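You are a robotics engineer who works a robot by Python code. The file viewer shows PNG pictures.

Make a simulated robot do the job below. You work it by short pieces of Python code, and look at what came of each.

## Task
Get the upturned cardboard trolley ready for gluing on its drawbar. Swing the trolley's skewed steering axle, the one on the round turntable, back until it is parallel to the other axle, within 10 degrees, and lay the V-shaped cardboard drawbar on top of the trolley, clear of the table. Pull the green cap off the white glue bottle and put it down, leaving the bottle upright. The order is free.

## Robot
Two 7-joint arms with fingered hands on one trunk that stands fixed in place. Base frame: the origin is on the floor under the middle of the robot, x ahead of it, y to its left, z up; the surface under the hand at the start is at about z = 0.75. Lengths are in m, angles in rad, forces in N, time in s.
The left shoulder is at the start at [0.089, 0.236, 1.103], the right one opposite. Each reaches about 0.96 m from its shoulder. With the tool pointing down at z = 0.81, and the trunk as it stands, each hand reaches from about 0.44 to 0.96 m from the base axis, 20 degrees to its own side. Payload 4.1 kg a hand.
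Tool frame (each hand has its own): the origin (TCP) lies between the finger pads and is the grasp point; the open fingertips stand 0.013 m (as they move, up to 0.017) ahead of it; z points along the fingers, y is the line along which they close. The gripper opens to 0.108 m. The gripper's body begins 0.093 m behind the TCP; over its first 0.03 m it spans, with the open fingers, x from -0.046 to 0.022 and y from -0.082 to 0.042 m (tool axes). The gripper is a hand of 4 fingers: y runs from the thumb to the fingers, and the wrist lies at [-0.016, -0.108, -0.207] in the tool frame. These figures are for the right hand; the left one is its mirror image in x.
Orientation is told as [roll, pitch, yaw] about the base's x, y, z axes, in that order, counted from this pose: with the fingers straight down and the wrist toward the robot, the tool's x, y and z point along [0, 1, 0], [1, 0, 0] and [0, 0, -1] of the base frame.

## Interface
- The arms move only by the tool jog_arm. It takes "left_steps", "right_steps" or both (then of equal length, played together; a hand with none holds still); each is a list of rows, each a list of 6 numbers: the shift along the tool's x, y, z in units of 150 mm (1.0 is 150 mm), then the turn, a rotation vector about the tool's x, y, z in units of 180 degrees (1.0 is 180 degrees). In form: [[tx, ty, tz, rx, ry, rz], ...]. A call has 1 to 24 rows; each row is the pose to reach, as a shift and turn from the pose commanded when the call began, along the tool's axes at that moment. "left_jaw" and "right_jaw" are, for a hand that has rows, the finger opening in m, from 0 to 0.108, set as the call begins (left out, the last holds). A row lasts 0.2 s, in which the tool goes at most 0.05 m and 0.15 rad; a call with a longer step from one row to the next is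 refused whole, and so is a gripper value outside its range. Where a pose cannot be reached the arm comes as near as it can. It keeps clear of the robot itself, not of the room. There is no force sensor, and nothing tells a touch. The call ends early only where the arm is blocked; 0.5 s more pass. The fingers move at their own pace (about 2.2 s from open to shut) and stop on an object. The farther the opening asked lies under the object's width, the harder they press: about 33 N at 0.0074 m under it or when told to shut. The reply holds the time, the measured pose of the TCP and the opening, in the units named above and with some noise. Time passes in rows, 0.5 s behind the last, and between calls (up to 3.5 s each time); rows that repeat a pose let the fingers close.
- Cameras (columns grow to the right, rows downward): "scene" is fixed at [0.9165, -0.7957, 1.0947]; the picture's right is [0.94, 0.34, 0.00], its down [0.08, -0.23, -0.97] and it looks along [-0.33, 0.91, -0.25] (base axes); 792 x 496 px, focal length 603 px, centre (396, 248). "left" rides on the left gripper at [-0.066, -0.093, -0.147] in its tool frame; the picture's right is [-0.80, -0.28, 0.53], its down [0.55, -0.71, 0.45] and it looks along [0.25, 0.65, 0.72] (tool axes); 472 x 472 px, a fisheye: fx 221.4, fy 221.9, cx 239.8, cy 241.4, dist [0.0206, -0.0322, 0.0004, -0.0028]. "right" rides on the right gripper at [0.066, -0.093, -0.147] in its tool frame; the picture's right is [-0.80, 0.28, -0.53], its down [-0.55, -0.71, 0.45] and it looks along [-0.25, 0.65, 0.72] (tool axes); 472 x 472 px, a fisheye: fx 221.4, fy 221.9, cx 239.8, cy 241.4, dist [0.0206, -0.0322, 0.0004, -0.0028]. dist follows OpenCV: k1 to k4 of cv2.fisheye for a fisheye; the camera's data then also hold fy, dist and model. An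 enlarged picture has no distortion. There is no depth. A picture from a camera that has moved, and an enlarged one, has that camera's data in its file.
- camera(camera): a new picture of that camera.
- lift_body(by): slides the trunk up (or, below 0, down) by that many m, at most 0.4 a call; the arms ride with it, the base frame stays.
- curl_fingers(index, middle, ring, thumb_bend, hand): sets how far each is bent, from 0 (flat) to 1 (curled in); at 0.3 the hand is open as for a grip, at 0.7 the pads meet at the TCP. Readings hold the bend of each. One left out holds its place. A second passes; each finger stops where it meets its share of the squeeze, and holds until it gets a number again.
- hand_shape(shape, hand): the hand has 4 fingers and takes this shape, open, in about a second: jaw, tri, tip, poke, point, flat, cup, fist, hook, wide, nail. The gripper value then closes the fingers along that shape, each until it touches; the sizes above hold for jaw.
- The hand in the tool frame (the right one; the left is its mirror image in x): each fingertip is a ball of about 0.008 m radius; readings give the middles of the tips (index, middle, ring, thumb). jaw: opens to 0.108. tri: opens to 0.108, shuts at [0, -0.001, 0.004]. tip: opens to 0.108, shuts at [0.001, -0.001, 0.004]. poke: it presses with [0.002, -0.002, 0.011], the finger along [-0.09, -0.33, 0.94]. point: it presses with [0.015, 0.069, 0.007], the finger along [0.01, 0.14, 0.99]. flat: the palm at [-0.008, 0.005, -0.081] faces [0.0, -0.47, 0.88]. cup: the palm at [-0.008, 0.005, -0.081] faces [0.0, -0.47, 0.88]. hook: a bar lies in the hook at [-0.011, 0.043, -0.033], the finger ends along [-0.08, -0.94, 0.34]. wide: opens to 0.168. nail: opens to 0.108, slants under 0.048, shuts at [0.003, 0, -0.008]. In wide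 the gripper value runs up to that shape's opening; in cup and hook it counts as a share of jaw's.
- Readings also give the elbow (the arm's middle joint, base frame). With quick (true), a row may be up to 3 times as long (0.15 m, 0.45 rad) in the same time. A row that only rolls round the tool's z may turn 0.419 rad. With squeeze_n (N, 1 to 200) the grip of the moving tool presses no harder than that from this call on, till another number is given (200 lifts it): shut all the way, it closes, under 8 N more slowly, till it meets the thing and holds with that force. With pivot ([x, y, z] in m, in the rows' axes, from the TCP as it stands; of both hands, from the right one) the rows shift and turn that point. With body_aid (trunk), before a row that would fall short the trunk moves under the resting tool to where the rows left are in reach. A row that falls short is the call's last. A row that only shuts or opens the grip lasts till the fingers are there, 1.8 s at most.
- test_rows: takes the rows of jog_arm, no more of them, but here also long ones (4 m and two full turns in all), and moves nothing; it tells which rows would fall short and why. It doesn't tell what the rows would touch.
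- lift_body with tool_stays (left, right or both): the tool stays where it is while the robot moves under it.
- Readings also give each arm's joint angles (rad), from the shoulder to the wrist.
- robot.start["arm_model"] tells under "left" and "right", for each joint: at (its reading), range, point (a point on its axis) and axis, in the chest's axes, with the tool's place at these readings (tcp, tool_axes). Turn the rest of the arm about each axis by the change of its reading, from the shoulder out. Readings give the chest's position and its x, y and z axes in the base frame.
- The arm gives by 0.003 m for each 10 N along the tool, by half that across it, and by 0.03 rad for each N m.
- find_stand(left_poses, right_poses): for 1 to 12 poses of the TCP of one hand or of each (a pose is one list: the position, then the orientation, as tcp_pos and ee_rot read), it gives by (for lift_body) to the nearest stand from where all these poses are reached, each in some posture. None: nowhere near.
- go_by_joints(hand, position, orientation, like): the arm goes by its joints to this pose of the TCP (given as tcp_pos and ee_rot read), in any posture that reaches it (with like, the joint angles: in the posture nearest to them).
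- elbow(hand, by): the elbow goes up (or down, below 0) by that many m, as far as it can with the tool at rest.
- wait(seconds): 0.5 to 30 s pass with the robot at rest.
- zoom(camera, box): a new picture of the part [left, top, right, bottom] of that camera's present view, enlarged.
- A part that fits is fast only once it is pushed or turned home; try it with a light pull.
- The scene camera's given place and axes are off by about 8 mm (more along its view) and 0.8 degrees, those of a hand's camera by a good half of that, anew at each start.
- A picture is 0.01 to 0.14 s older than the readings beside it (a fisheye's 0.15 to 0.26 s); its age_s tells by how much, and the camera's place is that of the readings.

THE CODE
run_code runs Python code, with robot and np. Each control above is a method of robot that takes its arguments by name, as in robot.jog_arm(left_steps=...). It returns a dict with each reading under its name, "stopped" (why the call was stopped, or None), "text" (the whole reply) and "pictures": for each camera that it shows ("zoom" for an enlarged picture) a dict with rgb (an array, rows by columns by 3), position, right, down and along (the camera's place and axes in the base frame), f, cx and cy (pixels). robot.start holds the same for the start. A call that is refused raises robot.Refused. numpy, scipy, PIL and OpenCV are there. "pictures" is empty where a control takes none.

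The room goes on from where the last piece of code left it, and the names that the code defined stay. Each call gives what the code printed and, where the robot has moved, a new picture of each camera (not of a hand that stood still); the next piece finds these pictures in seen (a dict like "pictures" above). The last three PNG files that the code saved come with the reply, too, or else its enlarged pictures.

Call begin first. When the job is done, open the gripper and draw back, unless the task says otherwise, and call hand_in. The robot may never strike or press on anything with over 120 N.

Request:
begin()

```text
The code runs in /workdir/runs/start0.
time_s: 0.0
left_tcp_pos: [0.5815, 0.2175, 1.0461]
left_ee_rot: [0.0, 0.002, -0.001]
left_grip_width: 0.1077
left_shape: jaw
left_bend: [0.3, 0.3, 0.3, 0.3]
left_fingertips: [[-0.0096, 0.0608, 0.0038], [0.0095, 0.0624, 0.0037], [0.0285, 0.0622, -0.0001], [0.0071, -0.0617, 0.0017]]
left_joint angles: [1.026, 0.901, -0.415, 2.297, 1.054, -2.014, 1.155]
left_elbow: [0.3818, 0.4738, 1.0294]
right_tcp_pos: [0.5332, -0.3012, 1.0378]
right_ee_rot: [-0.002, 0.001, 0.0]
right_grip_width: 0.1078
right_shape: jaw
right_bend: [0.3, 0.3, 0.3, 0.3]
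right_fingertips: [[0.0091, 0.0613, 0.0036], [-0.0101, 0.0621, 0.0041], [-0.0283, 0.0616, -0.0001], [-0.0071, -0.0611, 0.0022]]
right_joint angles: [0.829, 1.241, -0.272, 2.426, 1.237, -1.792, 1.124]
right_elbow: [0.2811, -0.568, 1.0608]
trunk travel left (down, up): [-0.6, 0.34]
chest position: [0.0038, -0.0004, 1.0928]
chest axes: [[1.0, -0.0002, -0.0037], [0.0002, 1.0, 0.0005], [0.0037, -0.0005, 1.0]]
at 0 s; pictures: scene, right, left
```

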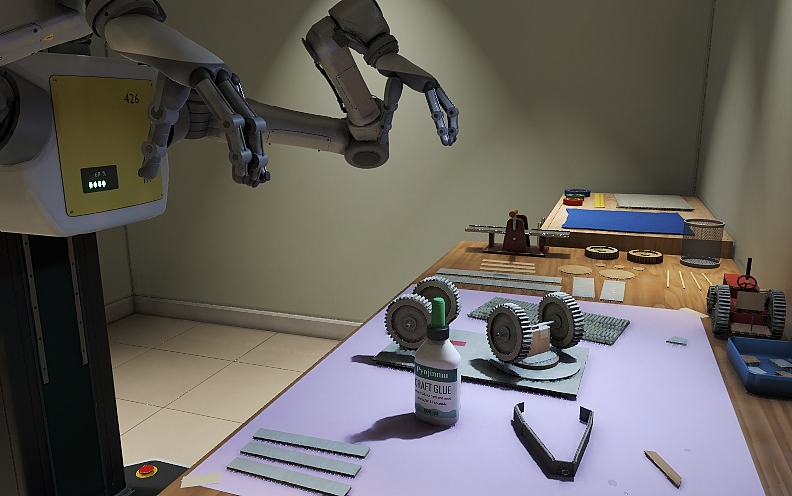

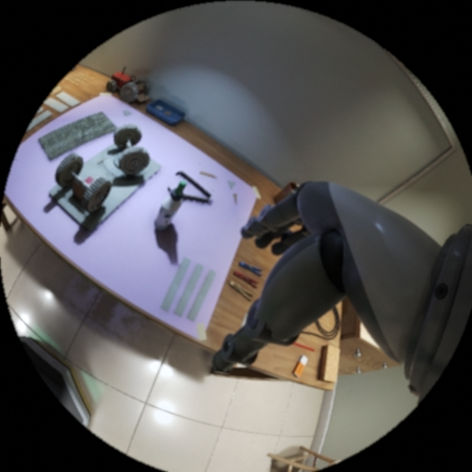

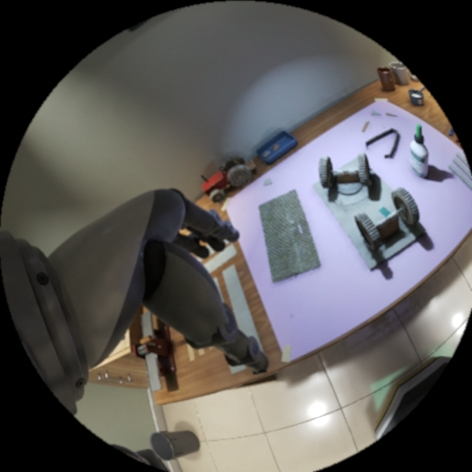

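```python
from PIL import Image
import pprint
s=robot.start
print(s.keys())
for k,p in s['pictures'].items():
    print(k,{a:(b if a!='rgb' else b.shape) for a,b in p.items()})
pprint.pprint(s['arm_model'])
z1=robot.zoom(camera='scene',box=[350,260,610,420])
z2=robot.zoom(camera='scene',box=[480,380,640,490])
z3=robot.zoom(camera='scene',box=[370,280,510,440])
for z in (z1,z2,z3):
    p=z['pictures']['zoom']; print({a:(b if a!='rgb' else b.shape) for a,b in p.items()})
```

```text
dict_keys(['stopped', 'text', 'time_s', 'left_tcp_pos', 'left_ee_rot', 'left_grip_width', 'left_shape', 'left_bend', 'left_fingertips', 'left_joint angles', 'left_elbow', 'right_tcp_pos', 'right_ee_rot', 'right_grip_width', 'right_shape', 'right_bend', 'right_fingertips', 'right_joint angles', 'right_elbow', 'trunk travel left (down, up)', 'chest position', 'chest axes', 'pictures', 'arm_model'])
scene {'position': array([ 0.9165, -0.7957,  1.0947]), 'right': array([0.9391, 0.3438, 0.    ]), 'down': array([ 0.0849, -0.232 , -0.969 ]), 'along': array([-0.3331,  0.91  , -0.247 ]), 'f': 603.4, 'cx': 396.0, 'cy': 248.0, 'age_s': 0.046, 'rgb': (496, 792, 3)}
right {'position': array([ 0.44  , -0.2346,  1.1844]), 'right': array([ 0.2831, -0.798 ,  0.5319]), 'down': array([-0.7066, -0.5486, -0.4468]), 'along': array([ 0.6484, -0.2494, -0.7193]), 'f': 221.4, 'cx': 239.8, 'cy': 241.4, 'fy': 221.9, 'dist': array([ 0.0206, -0.0322,  0.0004, -0.0028]), 'model': 'fisheye', 'age_s': 0.23, 'rgb': (472, 472, 3)}
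left {'position': array([0.4875, 0.1515, 1.1922]), 'right': array([-0.2849, -0.7967, -0.5329]), 'down': array([-0.7056,  0.5506, -0.446 ]), 'along': array([ 0.6488,  0.249 , -0.7191]), 'f': 221.4, 'cx': 239.8, 'cy': 241.4, 'fy': 221.9, 'dist': array([ 0.0206, -0.0322,  0.0004, -0.0028]), 'model': 'fisheye', 'age_s': 0.249, 'rgb': (472, 472, 3)}
{'left': {'at': [1.02678, 0.90042, -0.41556, 2.29616, 1.054, -2.01376, 1.15611],
          'axis': [[0.0011, -0.9555, -0.2951],
                   [0.5145, -0.2525, 0.8195],
                   [-0.7069, -0.6659, 0.2386],
                   [0.2365, -0.5404, -0.8075],
                   [-0.0298, 0.8267, -0.5619],
                   [-0.7275, -0.4035, -0.5549],
                   [-0.6065, 0.0001, 0.7951]],
          'point': [[0.0659, 0.1662, 0.0005],
                    [0.0845, 0.2366, 0.0105],
                    [0.1657, 0.3131, -0.0169],
                    [0.3761, 0.4754, -0.0638],
                    [0.4099, 0.393, 0.0012],
                    [0.464, 0.2337, 0.1635],
                    [0.4974, 0.2337, 0.1198]],
          'range': [[-1.15192, 2.96706],
                    [-0.40143, 2.56563],
                    [-2.56563, 2.56563],
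                    [0.03491, 2.51327],
                    [-2.86234, 2.86234],
                    [-2.00713, 2.00713],
                    [-3.00197, 3.00197]],
          'slides': [False, False, False, False, False, False, False],
          'tcp': [0.5735, 0.2175, -0.0428],
          'tool_axes': [[-0.0005, 1.0, -0.0005],
                        [1.0, 0.0005, 0.0059],
                        [0.0059, -0.0005, -1.0]]},
 'right': {'at': [0.82973,
                  1.24093,
                  -0.27262,
                  2.42601,
                  1.23726,
                  -1.79158,
                  1.12364],
           'axis': [[-0.0011, -0.9552, 0.296],
                    [-0.6724, -0.2183, -0.7072],
                    [0.4351, -0.8896, -0.1391],
                    [-0.3956, -0.3277, 0.858],
                    [0.2022, 0.8802, 0.4294],
                    [0.717, -0.4317, 0.5473],
                    [0.6067, -0.0004, -0.795]],
           'point': [[0.0659, -0.1652, 0.0006],
                     [0.0819, -0.2367, 0.0075],
                     [0.1319, -0.3388, -0.0085],
                     [0.274, -0.5672, -0.0302],
                     [0.3236, -0.4851, 0.0241],
                     [0.4158, -0.3156, 0.1561],
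                     [0.4491, -0.3156, 0.1124]],
           'range': [[-1.15192, 2.96706],
                     [-0.40143, 2.56563],
                     [-2.56563, 2.56563],
                     [0.03491, 2.51327],
                     [-2.86234, 2.86234],
                     [-2.00713, 2.00713],
                     [-3.00197, 3.00197]],
           'slides': [False, False, False, False, False, False, False],
           'tcp': [0.5252, -0.2995, -0.0502],
           'tool_axes': [[-0.0004, 1.0, -0.0007],
                         [1.0, 0.0004, 0.0061],
                         [0.0061, -0.0007, -1.0]]}}
{'position': array([ 0.9165, -0.7957,  1.0947]), 'right': array([0.9391, 0.3438, 0.    ]), 'down': array([ 0.0849, -0.232 , -0.969 ]), 'along': array([-0.3331,  0.91  , -0.247 ]), 'f': 1838.2, 'cx': 140.1, 'cy': -32.2, 'age_s': 0.046, 'rgb': (496, 792, 3)}
{'position': array([ 0.9165, -0.7957,  1.0947]), 'right': array([0.9391, 0.3438, 0.    ]), 'down': array([ 0.0849, -0.232 , -0.969 ]), 'along': array([-0.3331,  0.91  , -0.247 ]), 'f': 2721.0, 'cx': -343.5, 'cy': -595.2, 'age_s': 0.046, 'rgb': (496, 792, 3)}
{'position': array([ 0.9165, -0.7957,  1.0947]), 'right': array([0.9391, 0.3438, 0.    ]), 'down': array([ 0.0849, -0.232 , -0.969 ]), 'along': array([-0.3331,  0.91  , -0.247 ]), 'f': 1870.7, 'cx': 259.6, 'cy': -99.2, 'age_s': 0.046, 'rgb': (496, 792, 3)}
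at 0 s; pictures: 002_zoom.png, 003_zoom.png, 004_zoom.png
```

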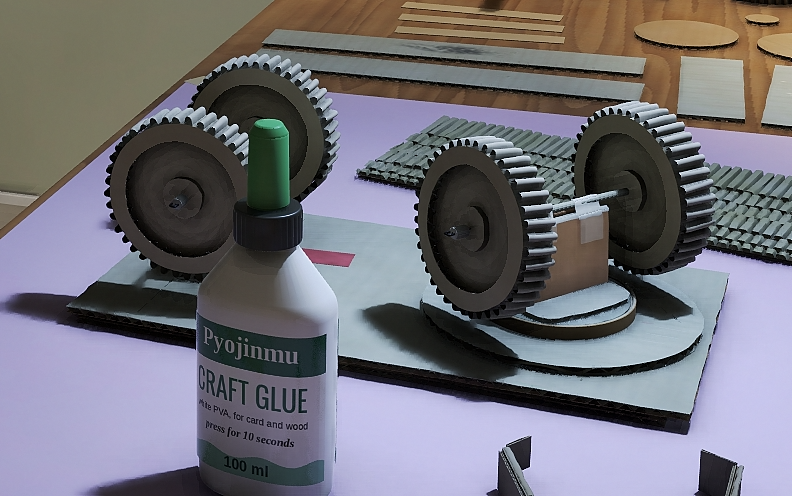

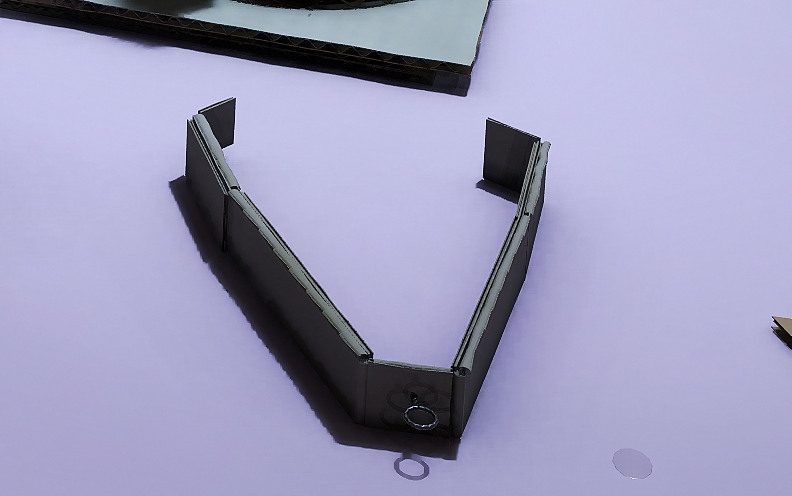

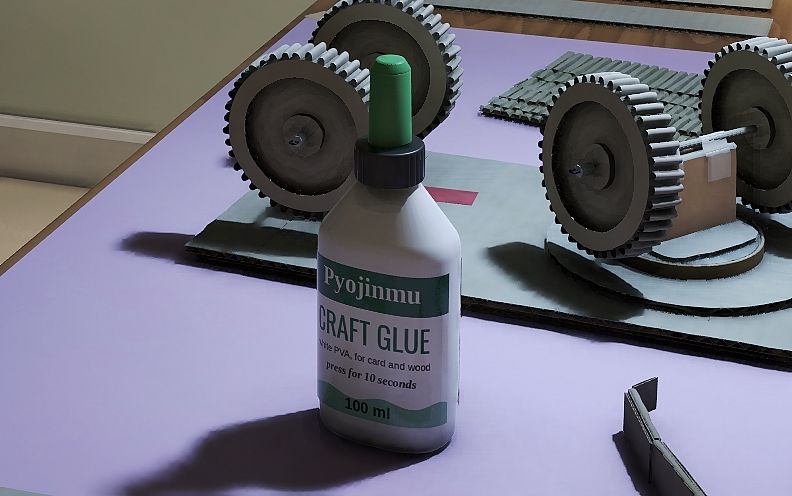

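```python
import cv2
from scipy.spatial.transform import Rotation as Rot
np.set_printoptions(precision=4,suppress=True)
def ray(p,u,v):
    if p.get('model')=='fisheye':
        K=np.array([[p['f'],0,p['cx']],[0,p['fy'],p['cy']],[0,0,1]])
        xd=(u-p['cx'])/p['f']; yd=(v-p['cy'])/p['fy']
        td=np.hypot(xd,yd); k=p['dist']; t=td
        for _ in range(30):
            f=t*(1+k[0]*t**2+k[1]*t**4+k[2]*t**6+k[3]*t**8)-td
            df=1+3*k[0]*t**2+5*k[1]*t**4+7*k[2]*t**6+9*k[3]*t**8
            t-=f/df
        d=np.array([np.sin(t)*xd/max(td,1e-9),np.sin(t)*yd/max(td,1e-9),np.cos(t)])
    else:
        d=np.array([(u-p['cx'])/p['f'],(v-p['cy'])/p.get('fy',p['f']),1.])
    w=d[0]*np.array(p['right'])+d[1]*np.array(p['down'])+d[2]*np.array(p['along'])
    return np.array(p['position']),w/np.linalg.norm(w)
def onz(p,u,v,z):
    o,d=ray(p,u,v); return o+d*(z-o[2])/d[2]
def proj(p,X):
    X=np.array(X)-np.array(p['position'])
    x,y,z=X@p['right'],X@p['down'],X@p['along']
    if p.get('model')=='fisheye':
        r=np.hypot(x,y); t=np.arctan2(r,z); k=p['dist']
        td=t*(1+k[0]*t**2+k[1]*t**4+k[2]*t**6+k[3]*t**8)
        return np.array([p['cx']+p['f']*td*x/r,p['cy']+p['fy']*td*y/r])
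    return np.array([p['cx']+p['f']*x/z,p['cy']+p.get('fy',p['f'])*y/z])
def tri(*obs):
    A=np.zeros((3,3));b=np.zeros(3);rs=[]
    for p,u,v in obs:
        o,d=ray(p,u,v);M=np.eye(3)-np.outer(d,d);A+=M;b+=M@o;rs.append((o,M))
    X=np.linalg.solve(A,b)
    return X,[round(float(np.linalg.norm(M@(X-o))),4) for o,M in rs]
Z1,Z2,Z3=[z['pictures']['zoom'] for z in (z1,z2,z3)]
zr=robot.zoom(camera='right',box=[40,110,230,260])['pictures']['zoom']
zl=robot.zoom(camera='left',box=[300,110,450,280])['pictures']['zoom']
for p in (zr,zl): print({a:(b if a!='rgb' else b.shape) for a,b in p.items()})
```

```text
{'position': array([ 0.44  , -0.2346,  1.1844]), 'right': array([ 0.2831, -0.798 ,  0.5319]), 'down': array([-0.7066, -0.5486, -0.4468]), 'along': array([ 0.6484, -0.2494, -0.7193]), 'f': 286.2, 'cx': 484.6, 'cy': 377.8, 'age_s': 0.23, 'rgb': (472, 472, 3)}
{'position': array([0.4875, 0.1515, 1.1922]), 'right': array([-0.2849, -0.7967, -0.5329]), 'down': array([-0.7056,  0.5506, -0.446 ]), 'along': array([ 0.6488,  0.249 , -0.7191]), 'f': 195.8, 'cx': 52.1, 'cy': 419.6, 'age_s': 0.249, 'rgb': (472, 472, 3)}
at 0 s; pictures: 005_zoom.png, 006_zoom.png
```

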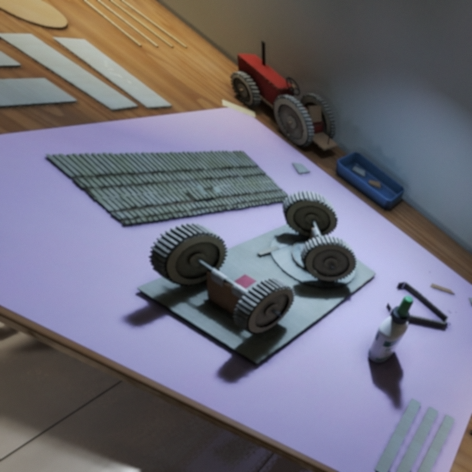

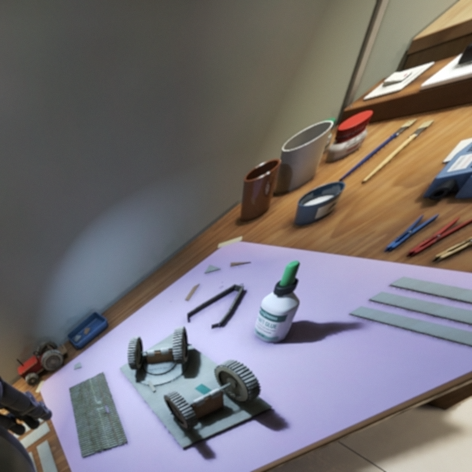

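```python
S0=s['pictures']['scene'];R0=s['pictures']['right'];L0=s['pictures']['left']
print('cap top',tri((Z3,391,60),(zr,409,297),(zl,294,264)))
print('board corner near-right',tri((Z1,692,415),(zr,376,272)))
print('board corner near-left',tri((Z1,68,307),(zr,257,362),(zl,271,408)))
print('board far-left',tri((zr,137,291),(zl,184,446)))
print('board far-right',tri((Z1,729,273),(zl,120,368)))
print('steer axle end',tri((Z1,450,233),(zr,333,263)))
print('fixed axle end',tri((Z1,174,204),(zr,273,312)))
for nm,pt in dict(a=(177,180),b=(352,425),c=(457,437),d=(484,180),e=(521,192)).items(): print(nm,onz(Z2,*pt,0.75))
def ortho(p,z,xr,yr,res=0.0005):
    xs=np.arange(xr[1],xr[0],-res); ys=np.arange(yr[1],yr[0],-res)
    Xg,Yg=np.meshgrid(xs,ys,indexing='ij')
    P=np.stack([Xg,Yg,np.full_like(Xg,z)],-1)-np.array(p['position'])
    x,y,zz=P@p['right'],P@p['down'],P@p['along']
    if p.get('model')=='fisheye':
        r=np.hypot(x,y); t=np.arctan2(r,zz); k=p['dist']
        td=t*(1+k[0]*t**2+k[1]*t**4+k[2]*t**6+k[3]*t**8)
        u=p['cx']+p['f']*td*x/r; v=p['cy']+p['fy']*td*y/r
    else:
        u=p['cx']+p['f']*x/zz; v=p['cy']+p.get('fy',p['f'])*y/zz
    im=cv2.remap(np.ascontiguousarray(p['rgb']),u.astype(np.float32),v.astype(np.float32),cv2.INTER_CUBIC)
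    return im
def grid(im,xr,yr,res=0.0005,step=0.05):
    im=im.copy()
    for x in np.arange(np.ceil(xr[0]/step)*step,xr[1],step):
        r=int(round((xr[1]-x)/res)); cv2.line(im,(0,r),(im.shape[1],r),(255,255,0),1); cv2.putText(im,'%.2f'%x,(2,r-2),0,0.4,(255,0,0),1)
    for y in np.arange(np.ceil(yr[0]/step)*step,yr[1],step):
        c=int(round((yr[1]-y)/res)); cv2.line(im,(c,0),(c,im.shape[0]),(255,255,0),1); cv2.putText(im,'%.2f'%y,(c+2,12),0,0.4,(255,0,0),1)
    return im
xr=(0.42,0.95);yr=(-0.35,0.2)
for n,p in (('s',S0),('r',R0),('l',L0)):
    Image.fromarray(grid(ortho(p,0.75,xr,yr,0.0007),xr,yr,0.0007)).save(f'o_{n}.png')
```

```text
cap top (array([ 0.7465, -0.1943,  0.8854]), [0.0069, 0.0087, 0.0054])
board corner near-right (array([ 0.8978, -0.0897,  0.7446]), [0.0066, 0.0066])
board corner near-left (array([ 0.6193, -0.0784,  0.7429]), [0.0054, 0.0077, 0.0053])
board far-left (array([0.6217, 0.071 , 0.7607]), [0.0028, 0.0028])
board far-right (array([0.9029, 0.0529, 0.7442]), [0.0029, 0.0029])
steer axle end (array([ 0.7946, -0.0574,  0.7982]), [0.0103, 0.0103])
fixed axle end (array([ 0.668 , -0.0576,  0.7906]), [0.0066, 0.0066])
a [ 0.8313 -0.1962  0.75  ]
b [ 0.8819 -0.2812  0.75  ]
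c [ 0.9027 -0.2779  0.75  ]
d [ 0.9011 -0.1707  0.75  ]
e [ 0.9099 -0.1733  0.75  ]
at 0 s; pictures: o_s.png, o_r.png, o_l.png
```

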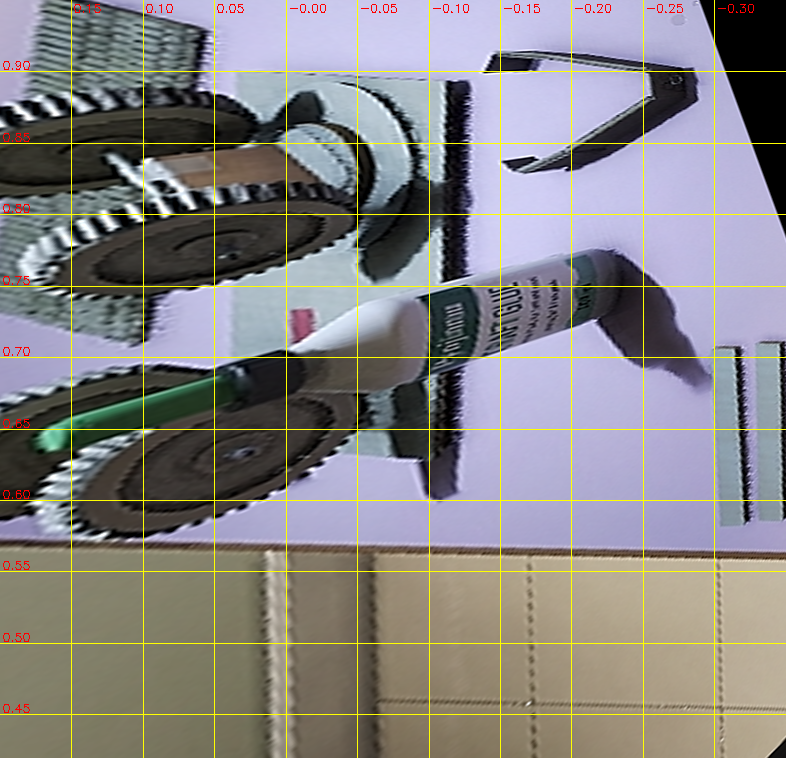

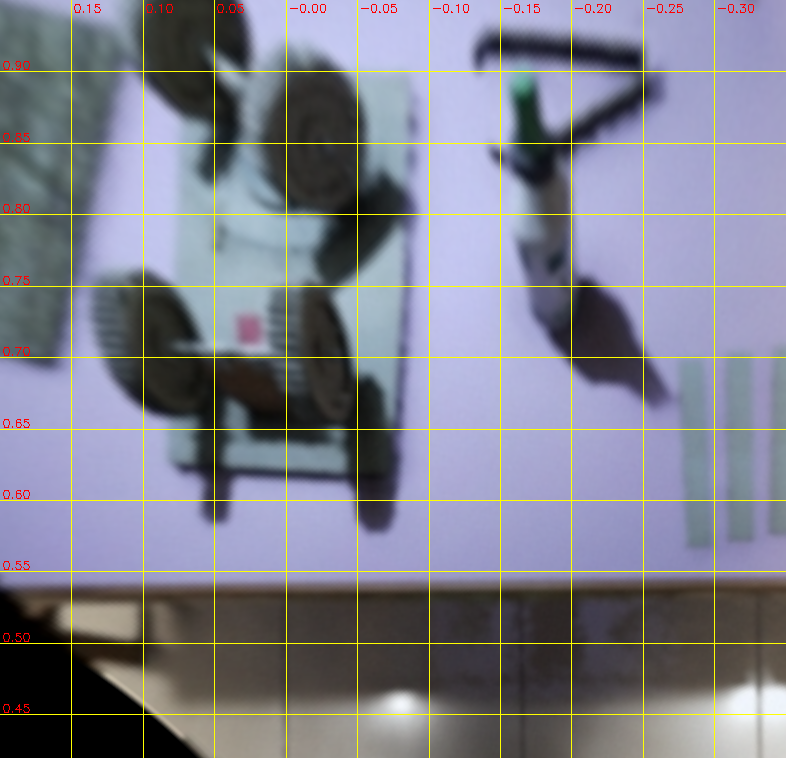

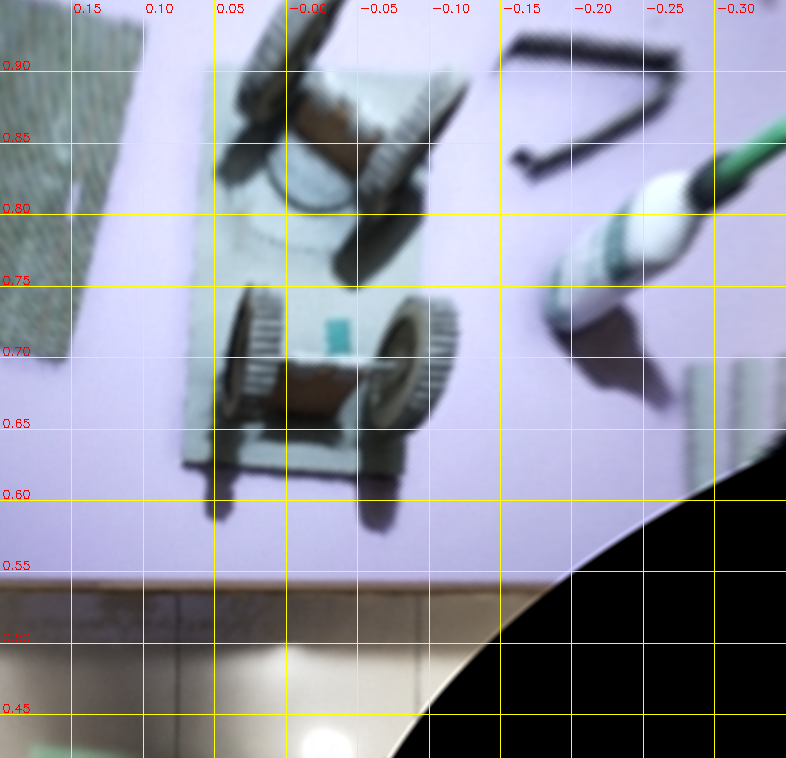

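```python
from scipy.spatial.transform import Slerp
RZ=np.array([[0,1,0],[1,0,0],[0,0,-1.]]).T
def rpy2R(r): return Rot.from_euler('xyz',r).as_matrix()@RZ
def R2rpy(R): return Rot.from_matrix(R@RZ.T).as_euler('xyz')
last=dict(s)
cmd={h:(np.array(s[h+'_tcp_pos']),rpy2R(s[h+'_ee_rot'])) for h in ('left','right')}
def upd(r):
    for k,v in r.items():
        if k not in('pictures',): last[k]=v
    return r
def meas(h): return np.array(last[h+'_tcp_pos']),rpy2R(last[h+'_ee_rot'])
def sync(h=None):
    for k in ([h] if h else ['left','right']): cmd[k]=meas(k)
def path(p0,R0,p1,R1,ds=0.03,da=0.11,n=None):
    rv=Rot.from_matrix(R0.T@R1).as_rotvec()
    if n is None: n=max(1,int(np.ceil(max(np.linalg.norm(p1-p0)/ds,np.linalg.norm(rv)/da))))
    return [(p0+(p1-p0)*t,R0@Rot.from_rotvec(rv*t).as_matrix()) for t in np.arange(1,n+1)/n]
def rows(base,poses):
    p0,R0=base
    return [list(map(float,np.r_[R0.T@(p-p0)/0.15,Rot.from_matrix(R0.T@R).as_rotvec()/np.pi])) for p,R in poses]
def status(h):
    print(h,'pos',np.array(last[h+'_tcp_pos']),'rot',np.array(last[h+'_ee_rot']),'w',last[h+'_grip_width'],'q',last[h+'_joint angles'],'elbow',last[h+'_elbow'],'err',np.array(last[h+'_tcp_pos'])-cmd[h][0], 'rerr',Rot.from_matrix(meas(h)[1]@cmd[h][1].T).as_rotvec())
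def play(h,poses,jaw=None,quiet=False,**kw):
    r=None
    for i in range(0,len(poses),24):
        ch=poses[i:i+24]
        a={h+'_steps':rows(cmd[h],ch)}
        if jaw is not None and i==0: a[h+'_jaw']=jaw
        r=upd(robot.jog_arm(**a,**kw))
        cmd[h]=(ch[-1][0].copy(),ch[-1][1].copy())
        if r['stopped']:
            print('STOPPED',r['stopped']); print(r['text']); status(h); sync(h); return r
    if not quiet: status(h)
    return r
def move(h,p=None,R=None,ds=0.03,da=0.11,jaw=None,hold=0,quiet=False,**kw):
    p0,R0=cmd[h]
    p=p0 if p is None else np.array(p,float); R=R0 if R is None else R
    ps=path(p0,R0,p,R,ds,da); ps+= [ps[-1]]*hold
    return play(h,ps,jaw,quiet,**kw)
def test(h,poses):
    r=robot.test_rows(**{h+'_steps':rows(cmd[h],poses)}); print(r['text']); return r
test('left',path(*cmd['left'],np.array([0.80,0.10,0.98]),rpy2R([0,0,0])))
test('right',path(*cmd['right'],np.array([0.80,-0.30,0.98]),rpy2R([0,0,0])))
```

```text
every row is in reach
left fingertips at the last pose, as now bent (base frame): [[0.86, 0.091, 0.977], [0.861, 0.11, 0.977], [0.861, 0.128, 0.981], [0.738, 0.107, 0.979]]
every row is in reach
right fingertips at the last pose, as now bent (base frame): [[0.86, -0.29, 0.978], [0.861, -0.309, 0.978], [0.861, -0.327, 0.982], [0.738, -0.306, 0.98]]
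at 0 s; pictures: scene
```

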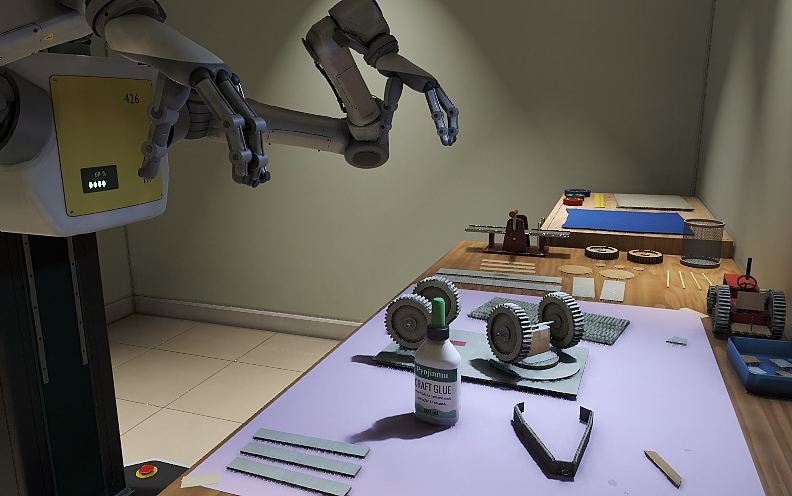

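```python
views=[R0,L0]
move('left',[0.80,0.10,0.98],rpy2R([0,0,0]))
move('right',[0.80,-0.30,0.98],rpy2R([0,0,0]))
upd(robot.wait(seconds=0.5))
def cam(c): 
    r=upd(robot.camera(camera=c)); return r['pictures'][c]
def zoom(c,box):
    r=upd(robot.zoom(camera=c,box=[int(b) for b in box])); return r['pictures']['zoom']
R1=cam('right');L1=cam('left'); views+=[R1,L1]
```

```text
left pos [0.7997 0.1013 0.9802] rot [ 0.001  0.002 -0.001] w 0.1078 q [1.342, 0.613, -0.923, 1.459, 0.864, -1.497, 0.995] elbow [0.4587, 0.3421, 1.0752] err [-0.0003  0.0013  0.0002] rerr [ 0.001  0.002 -0.001]
right pos [ 0.7993 -0.2978  0.9822] rot [-0.002  0.001  0.   ] w 0.1078 q [1.134, 0.853, -0.66, 1.494, 0.911, -1.464, 0.674] elbow [0.4041, -0.4456, 1.0516] err [-0.0007  0.0022  0.0022] rerr [-0.002  0.001  0.   ]
at 7 s; pictures: scene, right, left
```

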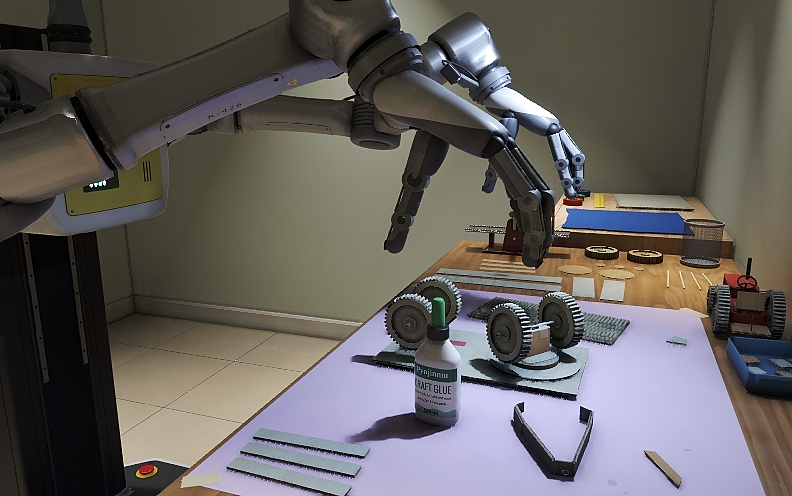

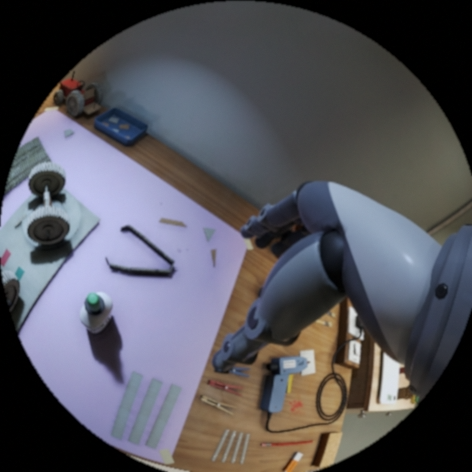

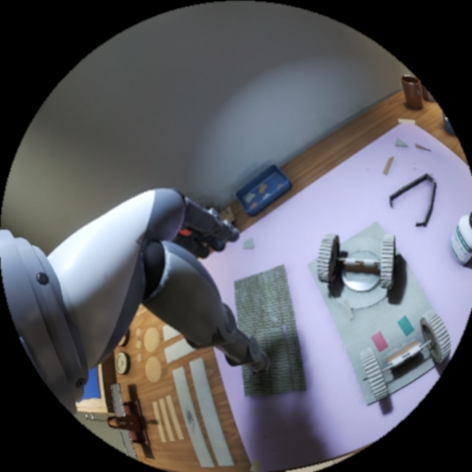

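```python
zl1=zoom('left',[300,220,460,410])
zr1=zoom('right',[65,270,135,350])
zr2=zoom('right',[95,205,190,300])
for p in (zl1,zr1,zr2): print({a:(b if a!='rgb' else b.shape) for a,b in p.items()})
def show(p,z,xr,yr,res,name,step=0.05):
    Image.fromarray(grid(ortho(p,z,xr,yr,res),xr,yr,res,step)).save(name)
show(zl1,0.80,(0.6,0.92),(-0.12,0.11),0.0004,'a.png')
show(zr1,0.83,(0.69,0.80),(-0.25,-0.14),0.0002,'b.png',0.02)
show(zr2,0.77,(0.80,0.95),(-0.30,-0.11),0.00025,'c.png',0.02)
```

```text
{'position': array([0.7054, 0.0345, 1.1278]), 'right': array([-0.2856, -0.7967, -0.5326]), 'down': array([-0.7072,  0.5503, -0.4439]), 'along': array([ 0.6467,  0.2498, -0.7206]), 'f': 205.2, 'cx': 31.7, 'cy': 31.7, 'age_s': 0.235, 'rgb': (472, 472, 3)}
{'position': array([ 0.7061, -0.2347,  1.1275]), 'right': array([ 0.286 , -0.7981,  0.5305]), 'down': array([-0.7068, -0.5495, -0.4455]), 'along': array([ 0.6469, -0.2475, -0.7212]), 'f': 735.0, 'cx': 849.1, 'cy': -78.8, 'age_s': 0.249, 'rgb': (472, 472, 3)}
{'position': array([ 0.7061, -0.2347,  1.1275]), 'right': array([ 0.286 , -0.7981,  0.5305]), 'down': array([-0.7068, -0.5495, -0.4455]), 'along': array([ 0.6469, -0.2475, -0.7212]), 'f': 846.2, 'cx': 665.5, 'cy': 183.3, 'age_s': 0.249, 'rgb': (472, 472, 3)}
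at 7 s; pictures: a.png, b.png, c.png
```

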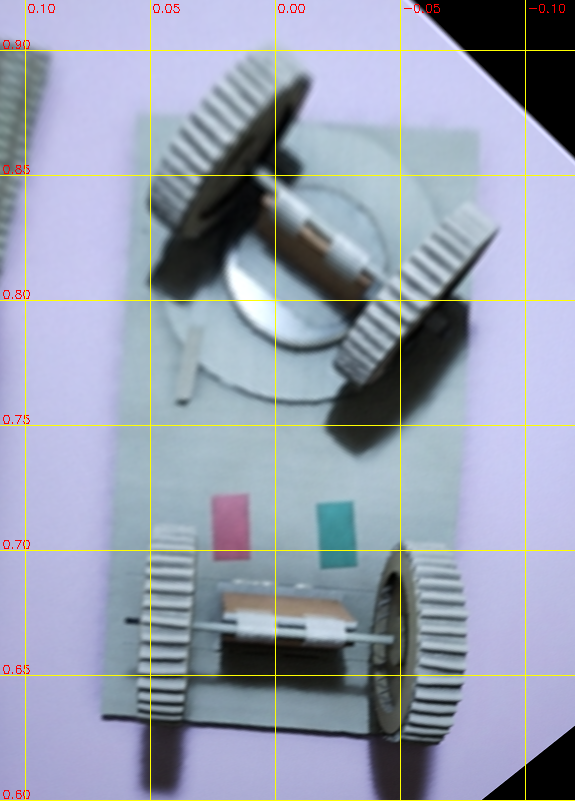

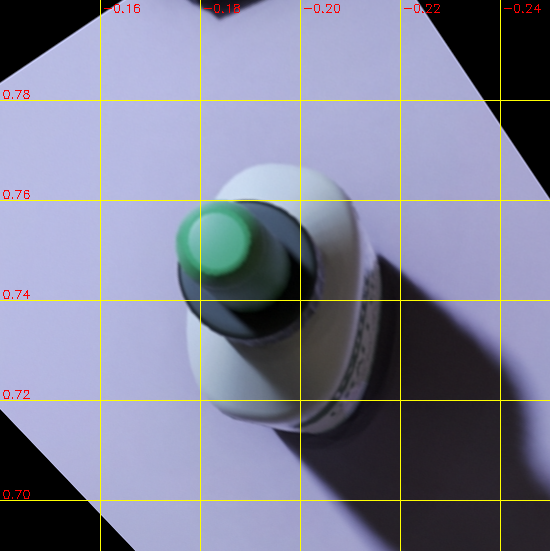

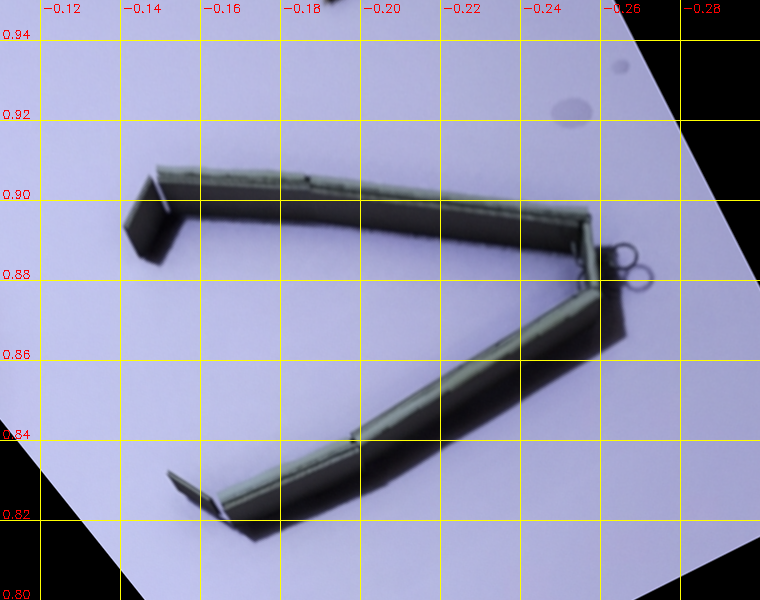

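```python
import time
def look(c,X,half,full=None):
    p=full if full is not None else cam(c)
    X=np.array(X,float)
    pts=np.array([proj(p,X+np.array(d)*half) for d in [(1,1,0),(1,-1,0),(-1,1,0),(-1,-1,0)]])
    lo=pts.min(0);hi=pts.max(0); H,W=p['rgb'].shape[:2]
    lo=np.clip(np.floor(lo),0,[W-8,H-8]);hi=np.clip(np.ceil(hi),lo+6,[W,H])
    return zoom(c,[lo[0],lo[1],hi[0],hi[1]])
t=time.time()
za=look('right',(0.98,-0.26,0.75),0.08,R1)
zb=look('right',(0.65,-0.33,0.75),0.09,R1)
print(time.time()-t)
show(za,0.75,(0.90,1.06),(-0.36,-0.16),0.0003,'a.png',0.02)
show(zb,0.75,(0.55,0.73),(-0.42,-0.24),0.0003,'b.png',0.02)
show(zl1,0.757,(0.6,0.92),(-0.12,0.11),0.0004,'c.png',0.02)
```

```text
2.4707765579223633
at 7 s; pictures: a.png, b.png, c.png
```

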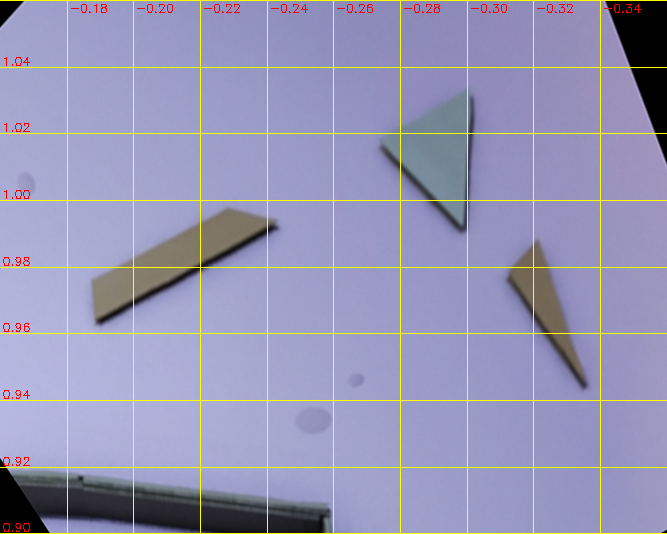

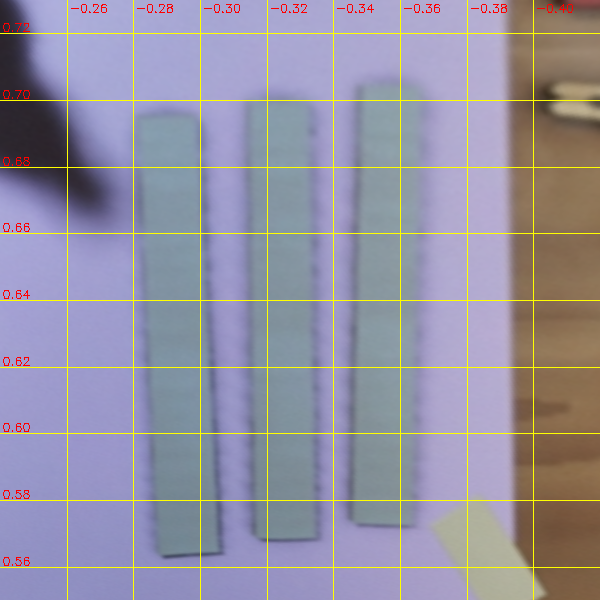

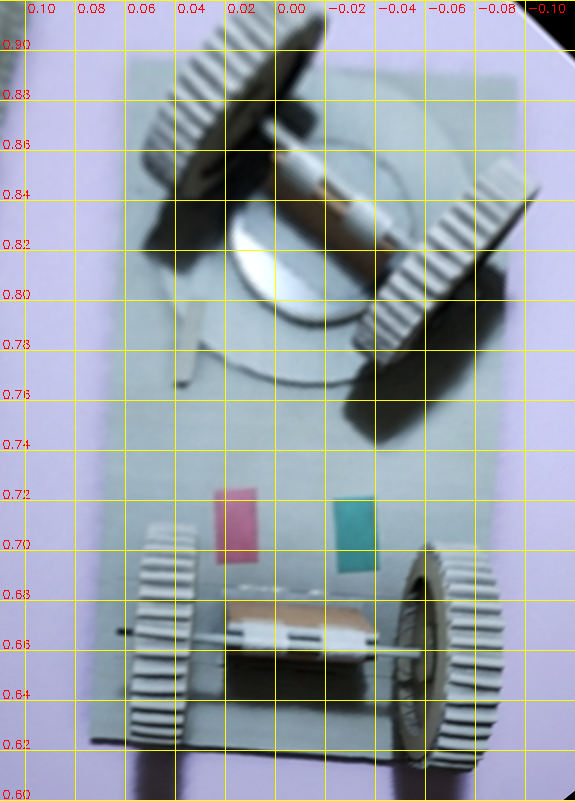

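```python
FE={'red':((0.710,0.016,0.757),0.019,zl1),'teal':((0.706,-0.032,0.757),0.019,zl1),
    'stain':((0.934,-0.254,0.75),0.011,za),'scrap':((0.982,-0.215,0.752),0.032,za),'tri1':((1.013,-0.29,0.752),0.025,za),'tri2':((0.968,-0.322,0.752),0.025,za),
    'sfar':((0.70,-0.324,0.753),0.022,zb),'snear':((0.569,-0.326,0.753),0.018,zb),
    'bc1':((0.889,-0.097,0.757),0.012,zl1),'bc2':((0.624,0.074,0.757),0.012,zl1)}
RES=0.0004
def patch(p,X,half):
    n=int(round(half/RES)); h=(n+0.5)*RES
    im=ortho(p,X[2],(X[0]-h+1e-6,X[0]+n*RES),(X[1]-h+1e-6,X[1]+n*RES),RES)
    return im
def feat(im):
    f=np.log(cv2.GaussianBlur(im.astype(np.float32),(0,0),1.5)+8)
    c=np.stack([f[...,0]-f[...,1],f[...,2]-f[...,1],0.25*f.mean(-1)],-1)
    return c
TM={k:patch(p,X,h) for k,(X,h,p) in FE.items()}
OBS=[]; DBG=[]
def track(c,names=None):
    full=cam(c); out=[]
    for k,(X,h,_) in FE.items():
        if names and k not in names: continue
        X=np.array(X); d=X-full['position']; ang=np.degrees(np.arccos(d@full['along']/np.linalg.norm(d)))
        if ang>56: continue
        u=proj(full,X)
        if not(10<u[0]<full['rgb'].shape[1]-10 and 10<u[1]<full['rgb'].shape[0]-10): continue
        m=0.03 if c=='scene' else 0.018
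        z=look(c,X,h+m,full)
        im=patch(z,X,h+m); T=TM[k]
        r=cv2.matchTemplate(feat(im),feat(T),cv2.TM_CCOEFF_NORMED)
        _,sc,_,(j,i)=cv2.minMaxLoc(r)
        di=i-(r.shape[0]-1)/2; dj=j-(r.shape[1]-1)/2
        Y=X-np.array([di,dj,0])*RES
        dd=Y-z['position']; dc=np.array([dd@z['right'],dd@z['down'],dd@z['along']]); dc/=np.linalg.norm(dc)
        OBS.append(dict(c=c,k=k,sc=sc,dc=dc,pos=np.array(z['position']),R=np.array([z['right'],z['down'],z['along']]).T,t=last['time_s']))
        out.append((k,round(sc,2),np.round((Y-X)[:2]*1000,1).tolist()))
        DBG.append(im[i:i+T.shape[0],j:j+T.shape[1]])
    print(c,out)
t=time.time()
track('right');track('left');track('scene')
print(time.time()-t)
def sheet(ims,name,w=90,n=12):
    ims=[cv2.resize(i,(w,w)) for i in ims]
    while len(ims)%n: ims.append(np.zeros((w,w,3),np.uint8))
    Image.fromarray(np.vstack([np.hstack(ims[i:i+n]) for i in range(0,len(ims),n)])).save(name)
sheet(DBG,'a.png')
```

```text
right [('stain', 0.97, [0.0, -0.4]), ('scrap', 1.0, [0.0, -0.4]), ('tri1', 0.99, [0.0, -0.4]), ('tri2', 0.99, [0.0, -0.4]), ('sfar', 0.97, [0.0, -0.4]), ('bc1', 0.62, [6.8, 0.8])]
left [('red', 0.99, [-0.4, 0.0]), ('teal', 0.99, [-0.4, 0.0]), ('stain', 0.97, [-2.8, -2.0]), ('scrap', 0.98, [-2.0, -2.4]), ('tri1', 0.93, [-3.6, -3.6]), ('tri2', 0.96, [-4.0, -3.2]), ('bc1', 0.97, [-0.4, 0.0]), ('bc2', 0.98, [0.0, 0.0])]
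scene [('red', 0.36, [14.4, 13.2]), ('teal', 0.31, [13.6, 20.0]), ('stain', 0.92, [2.8, -20.4]), ('scrap', 0.95, [0.8, -22.8]), ('sfar', 0.6, [13.6, -21.2]), ('snear', 0.69, [20.0, -21.2]), ('bc1', 0.52, [7.2, 0.8]), ('bc2', 0.5, [3.6, -20.0])]
23.543344259262085
at 7 s; pictures: a.png
```

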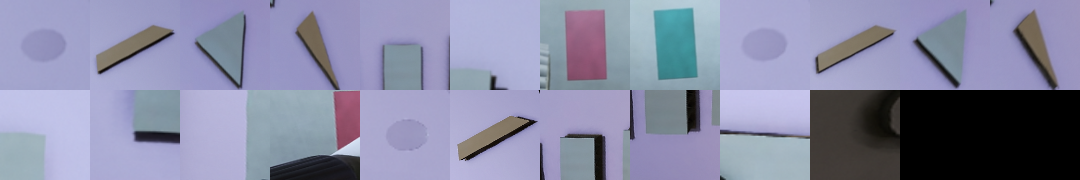

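```python
t=time.time()
move('left',[0.72,0.25,1.0],rpy2R([0,0,0]),quiet=True)
for p,r in [([0.72,-0.16,0.98],[0,0,0.0]),([0.80,-0.12,0.98],[0,0.25,0.7]),([0.86,-0.25,0.94],[0.2,0.2,-0.5]),([0.62,-0.33,0.95],[0,0.1,0.1])]:
    ps=path(*cmd['right'],np.array(p),rpy2R(r))
    rr=robot.test_rows(right_steps=rows(cmd['right'],ps)); print(rr['text'].split('\n')[0])
    if 'every row' not in rr['text']: continue
    move('right',p,rpy2R(r),hold=2)
    track('right')
print(time.time()-t)
```

```text
every row is in reach
right pos [ 0.7184 -0.1597  0.9823] rot [-0.002  0.001  0.   ] w 0.1078 q [1.131, 0.74, -0.717, 1.843, 0.819, -1.7, 1.025] elbow [0.4225, -0.4159, 1.0253] err [-0.0016  0.0003  0.0023] rerr [-0.002  0.001  0.   ]
right [('red', 0.98, [0.8, -2.0]), ('teal', 0.63, [2.0, 1.2]), ('stain', 0.96, [4.0, -1.6]), ('scrap', 0.61, [-5.2, 16.0]), ('tri1', 0.25, [18.0, -2.8]), ('tri2', 0.77, [4.0, -1.6]), ('sfar', 0.59, [-15.2, -1.2]), ('snear', 0.94, [3.6, -0.4]), ('bc1', 0.9, [4.4, -0.4])]
every row is in reach
right pos [ 0.7983 -0.1194  0.9825] rot [0.007 0.249 0.703] w 0.1078 q [1.424, 0.525, -0.768, 1.068, 1.253, -1.546, 0.03] elbow [0.4673, -0.3073, 1.1016] err [-0.0017  0.0006  0.0025] rerr [0.0058 0.0036 0.0013]
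right [('red', 0.98, [2.4, 0.4]), ('teal', 0.94, [3.6, 0.4]), ('stain', 0.34, [9.2, -2.0]), ('scrap', 0.03, [3.6, -2.0]), ('tri1', 0.18, [-18.0, -5.2]), ('tri2', 0.57, [3.6, -2.8]), ('sfar', 0.79, [4.4, 0.8]), ('bc1', 0.84, [6.4, 0.8]), ('bc2', 0.66, [-2.0, 15.6])]
every row is in reach
right pos [ 0.8577 -0.2482  0.9419] rot [ 0.206  0.2   -0.499] w 0.1078 q [1.288, 0.621, -0.737, 1.044, 0.885, -1.487, 1.107] elbow [0.4531, -0.354, 1.0584] err [-0.0023  0.0018  0.0019] rerr [ 0.0052 -0.0028 -0.0002]
right [('stain', 0.97, [2.8, 0.0]), ('scrap', 0.99, [3.2, 0.0]), ('tri1', 0.99, [3.2, 0.0]), ('tri2', 0.9, [2.8, -0.4]), ('sfar', 0.95, [3.2, 0.4]), ('snear', 0.99, [3.2, 0.4]), ('bc1', 0.62, [2.4, 1.2])]
every row is in reach
right pos [ 0.6188 -0.3295  0.9522] rot [0.001 0.1   0.1  ] w 0.1078 q [0.798, 1.173, -0.469, 2.114, 1.126, -1.569, 0.819] elbow [0.289, -0.5569, 1.0287] err [-0.0012  0.0005  0.0022] rerr [ 0.001   0.0001 -0.0001]
right [('red', 0.19, [-2.8, -15.6]), ('teal', 0.11, [-14.0, 17.6]), ('stain', 0.96, [2.8, 0.4]), ('scrap', 0.95, [2.8, 0.8]), ('tri1', 0.97, [3.2, 0.4]), ('tri2', 0.99, [2.8, 0.4]), ('sfar', 0.97, [2.0, 0.4]), ('snear', 0.97, [1.2, 0.8]), ('bc1', 0.8, [6.8, 2.8])]
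51.73083281517029
at 19 s; pictures: scene, right, left, 090_zoom.png, 091_zoom.png, 092_zoom.png
```

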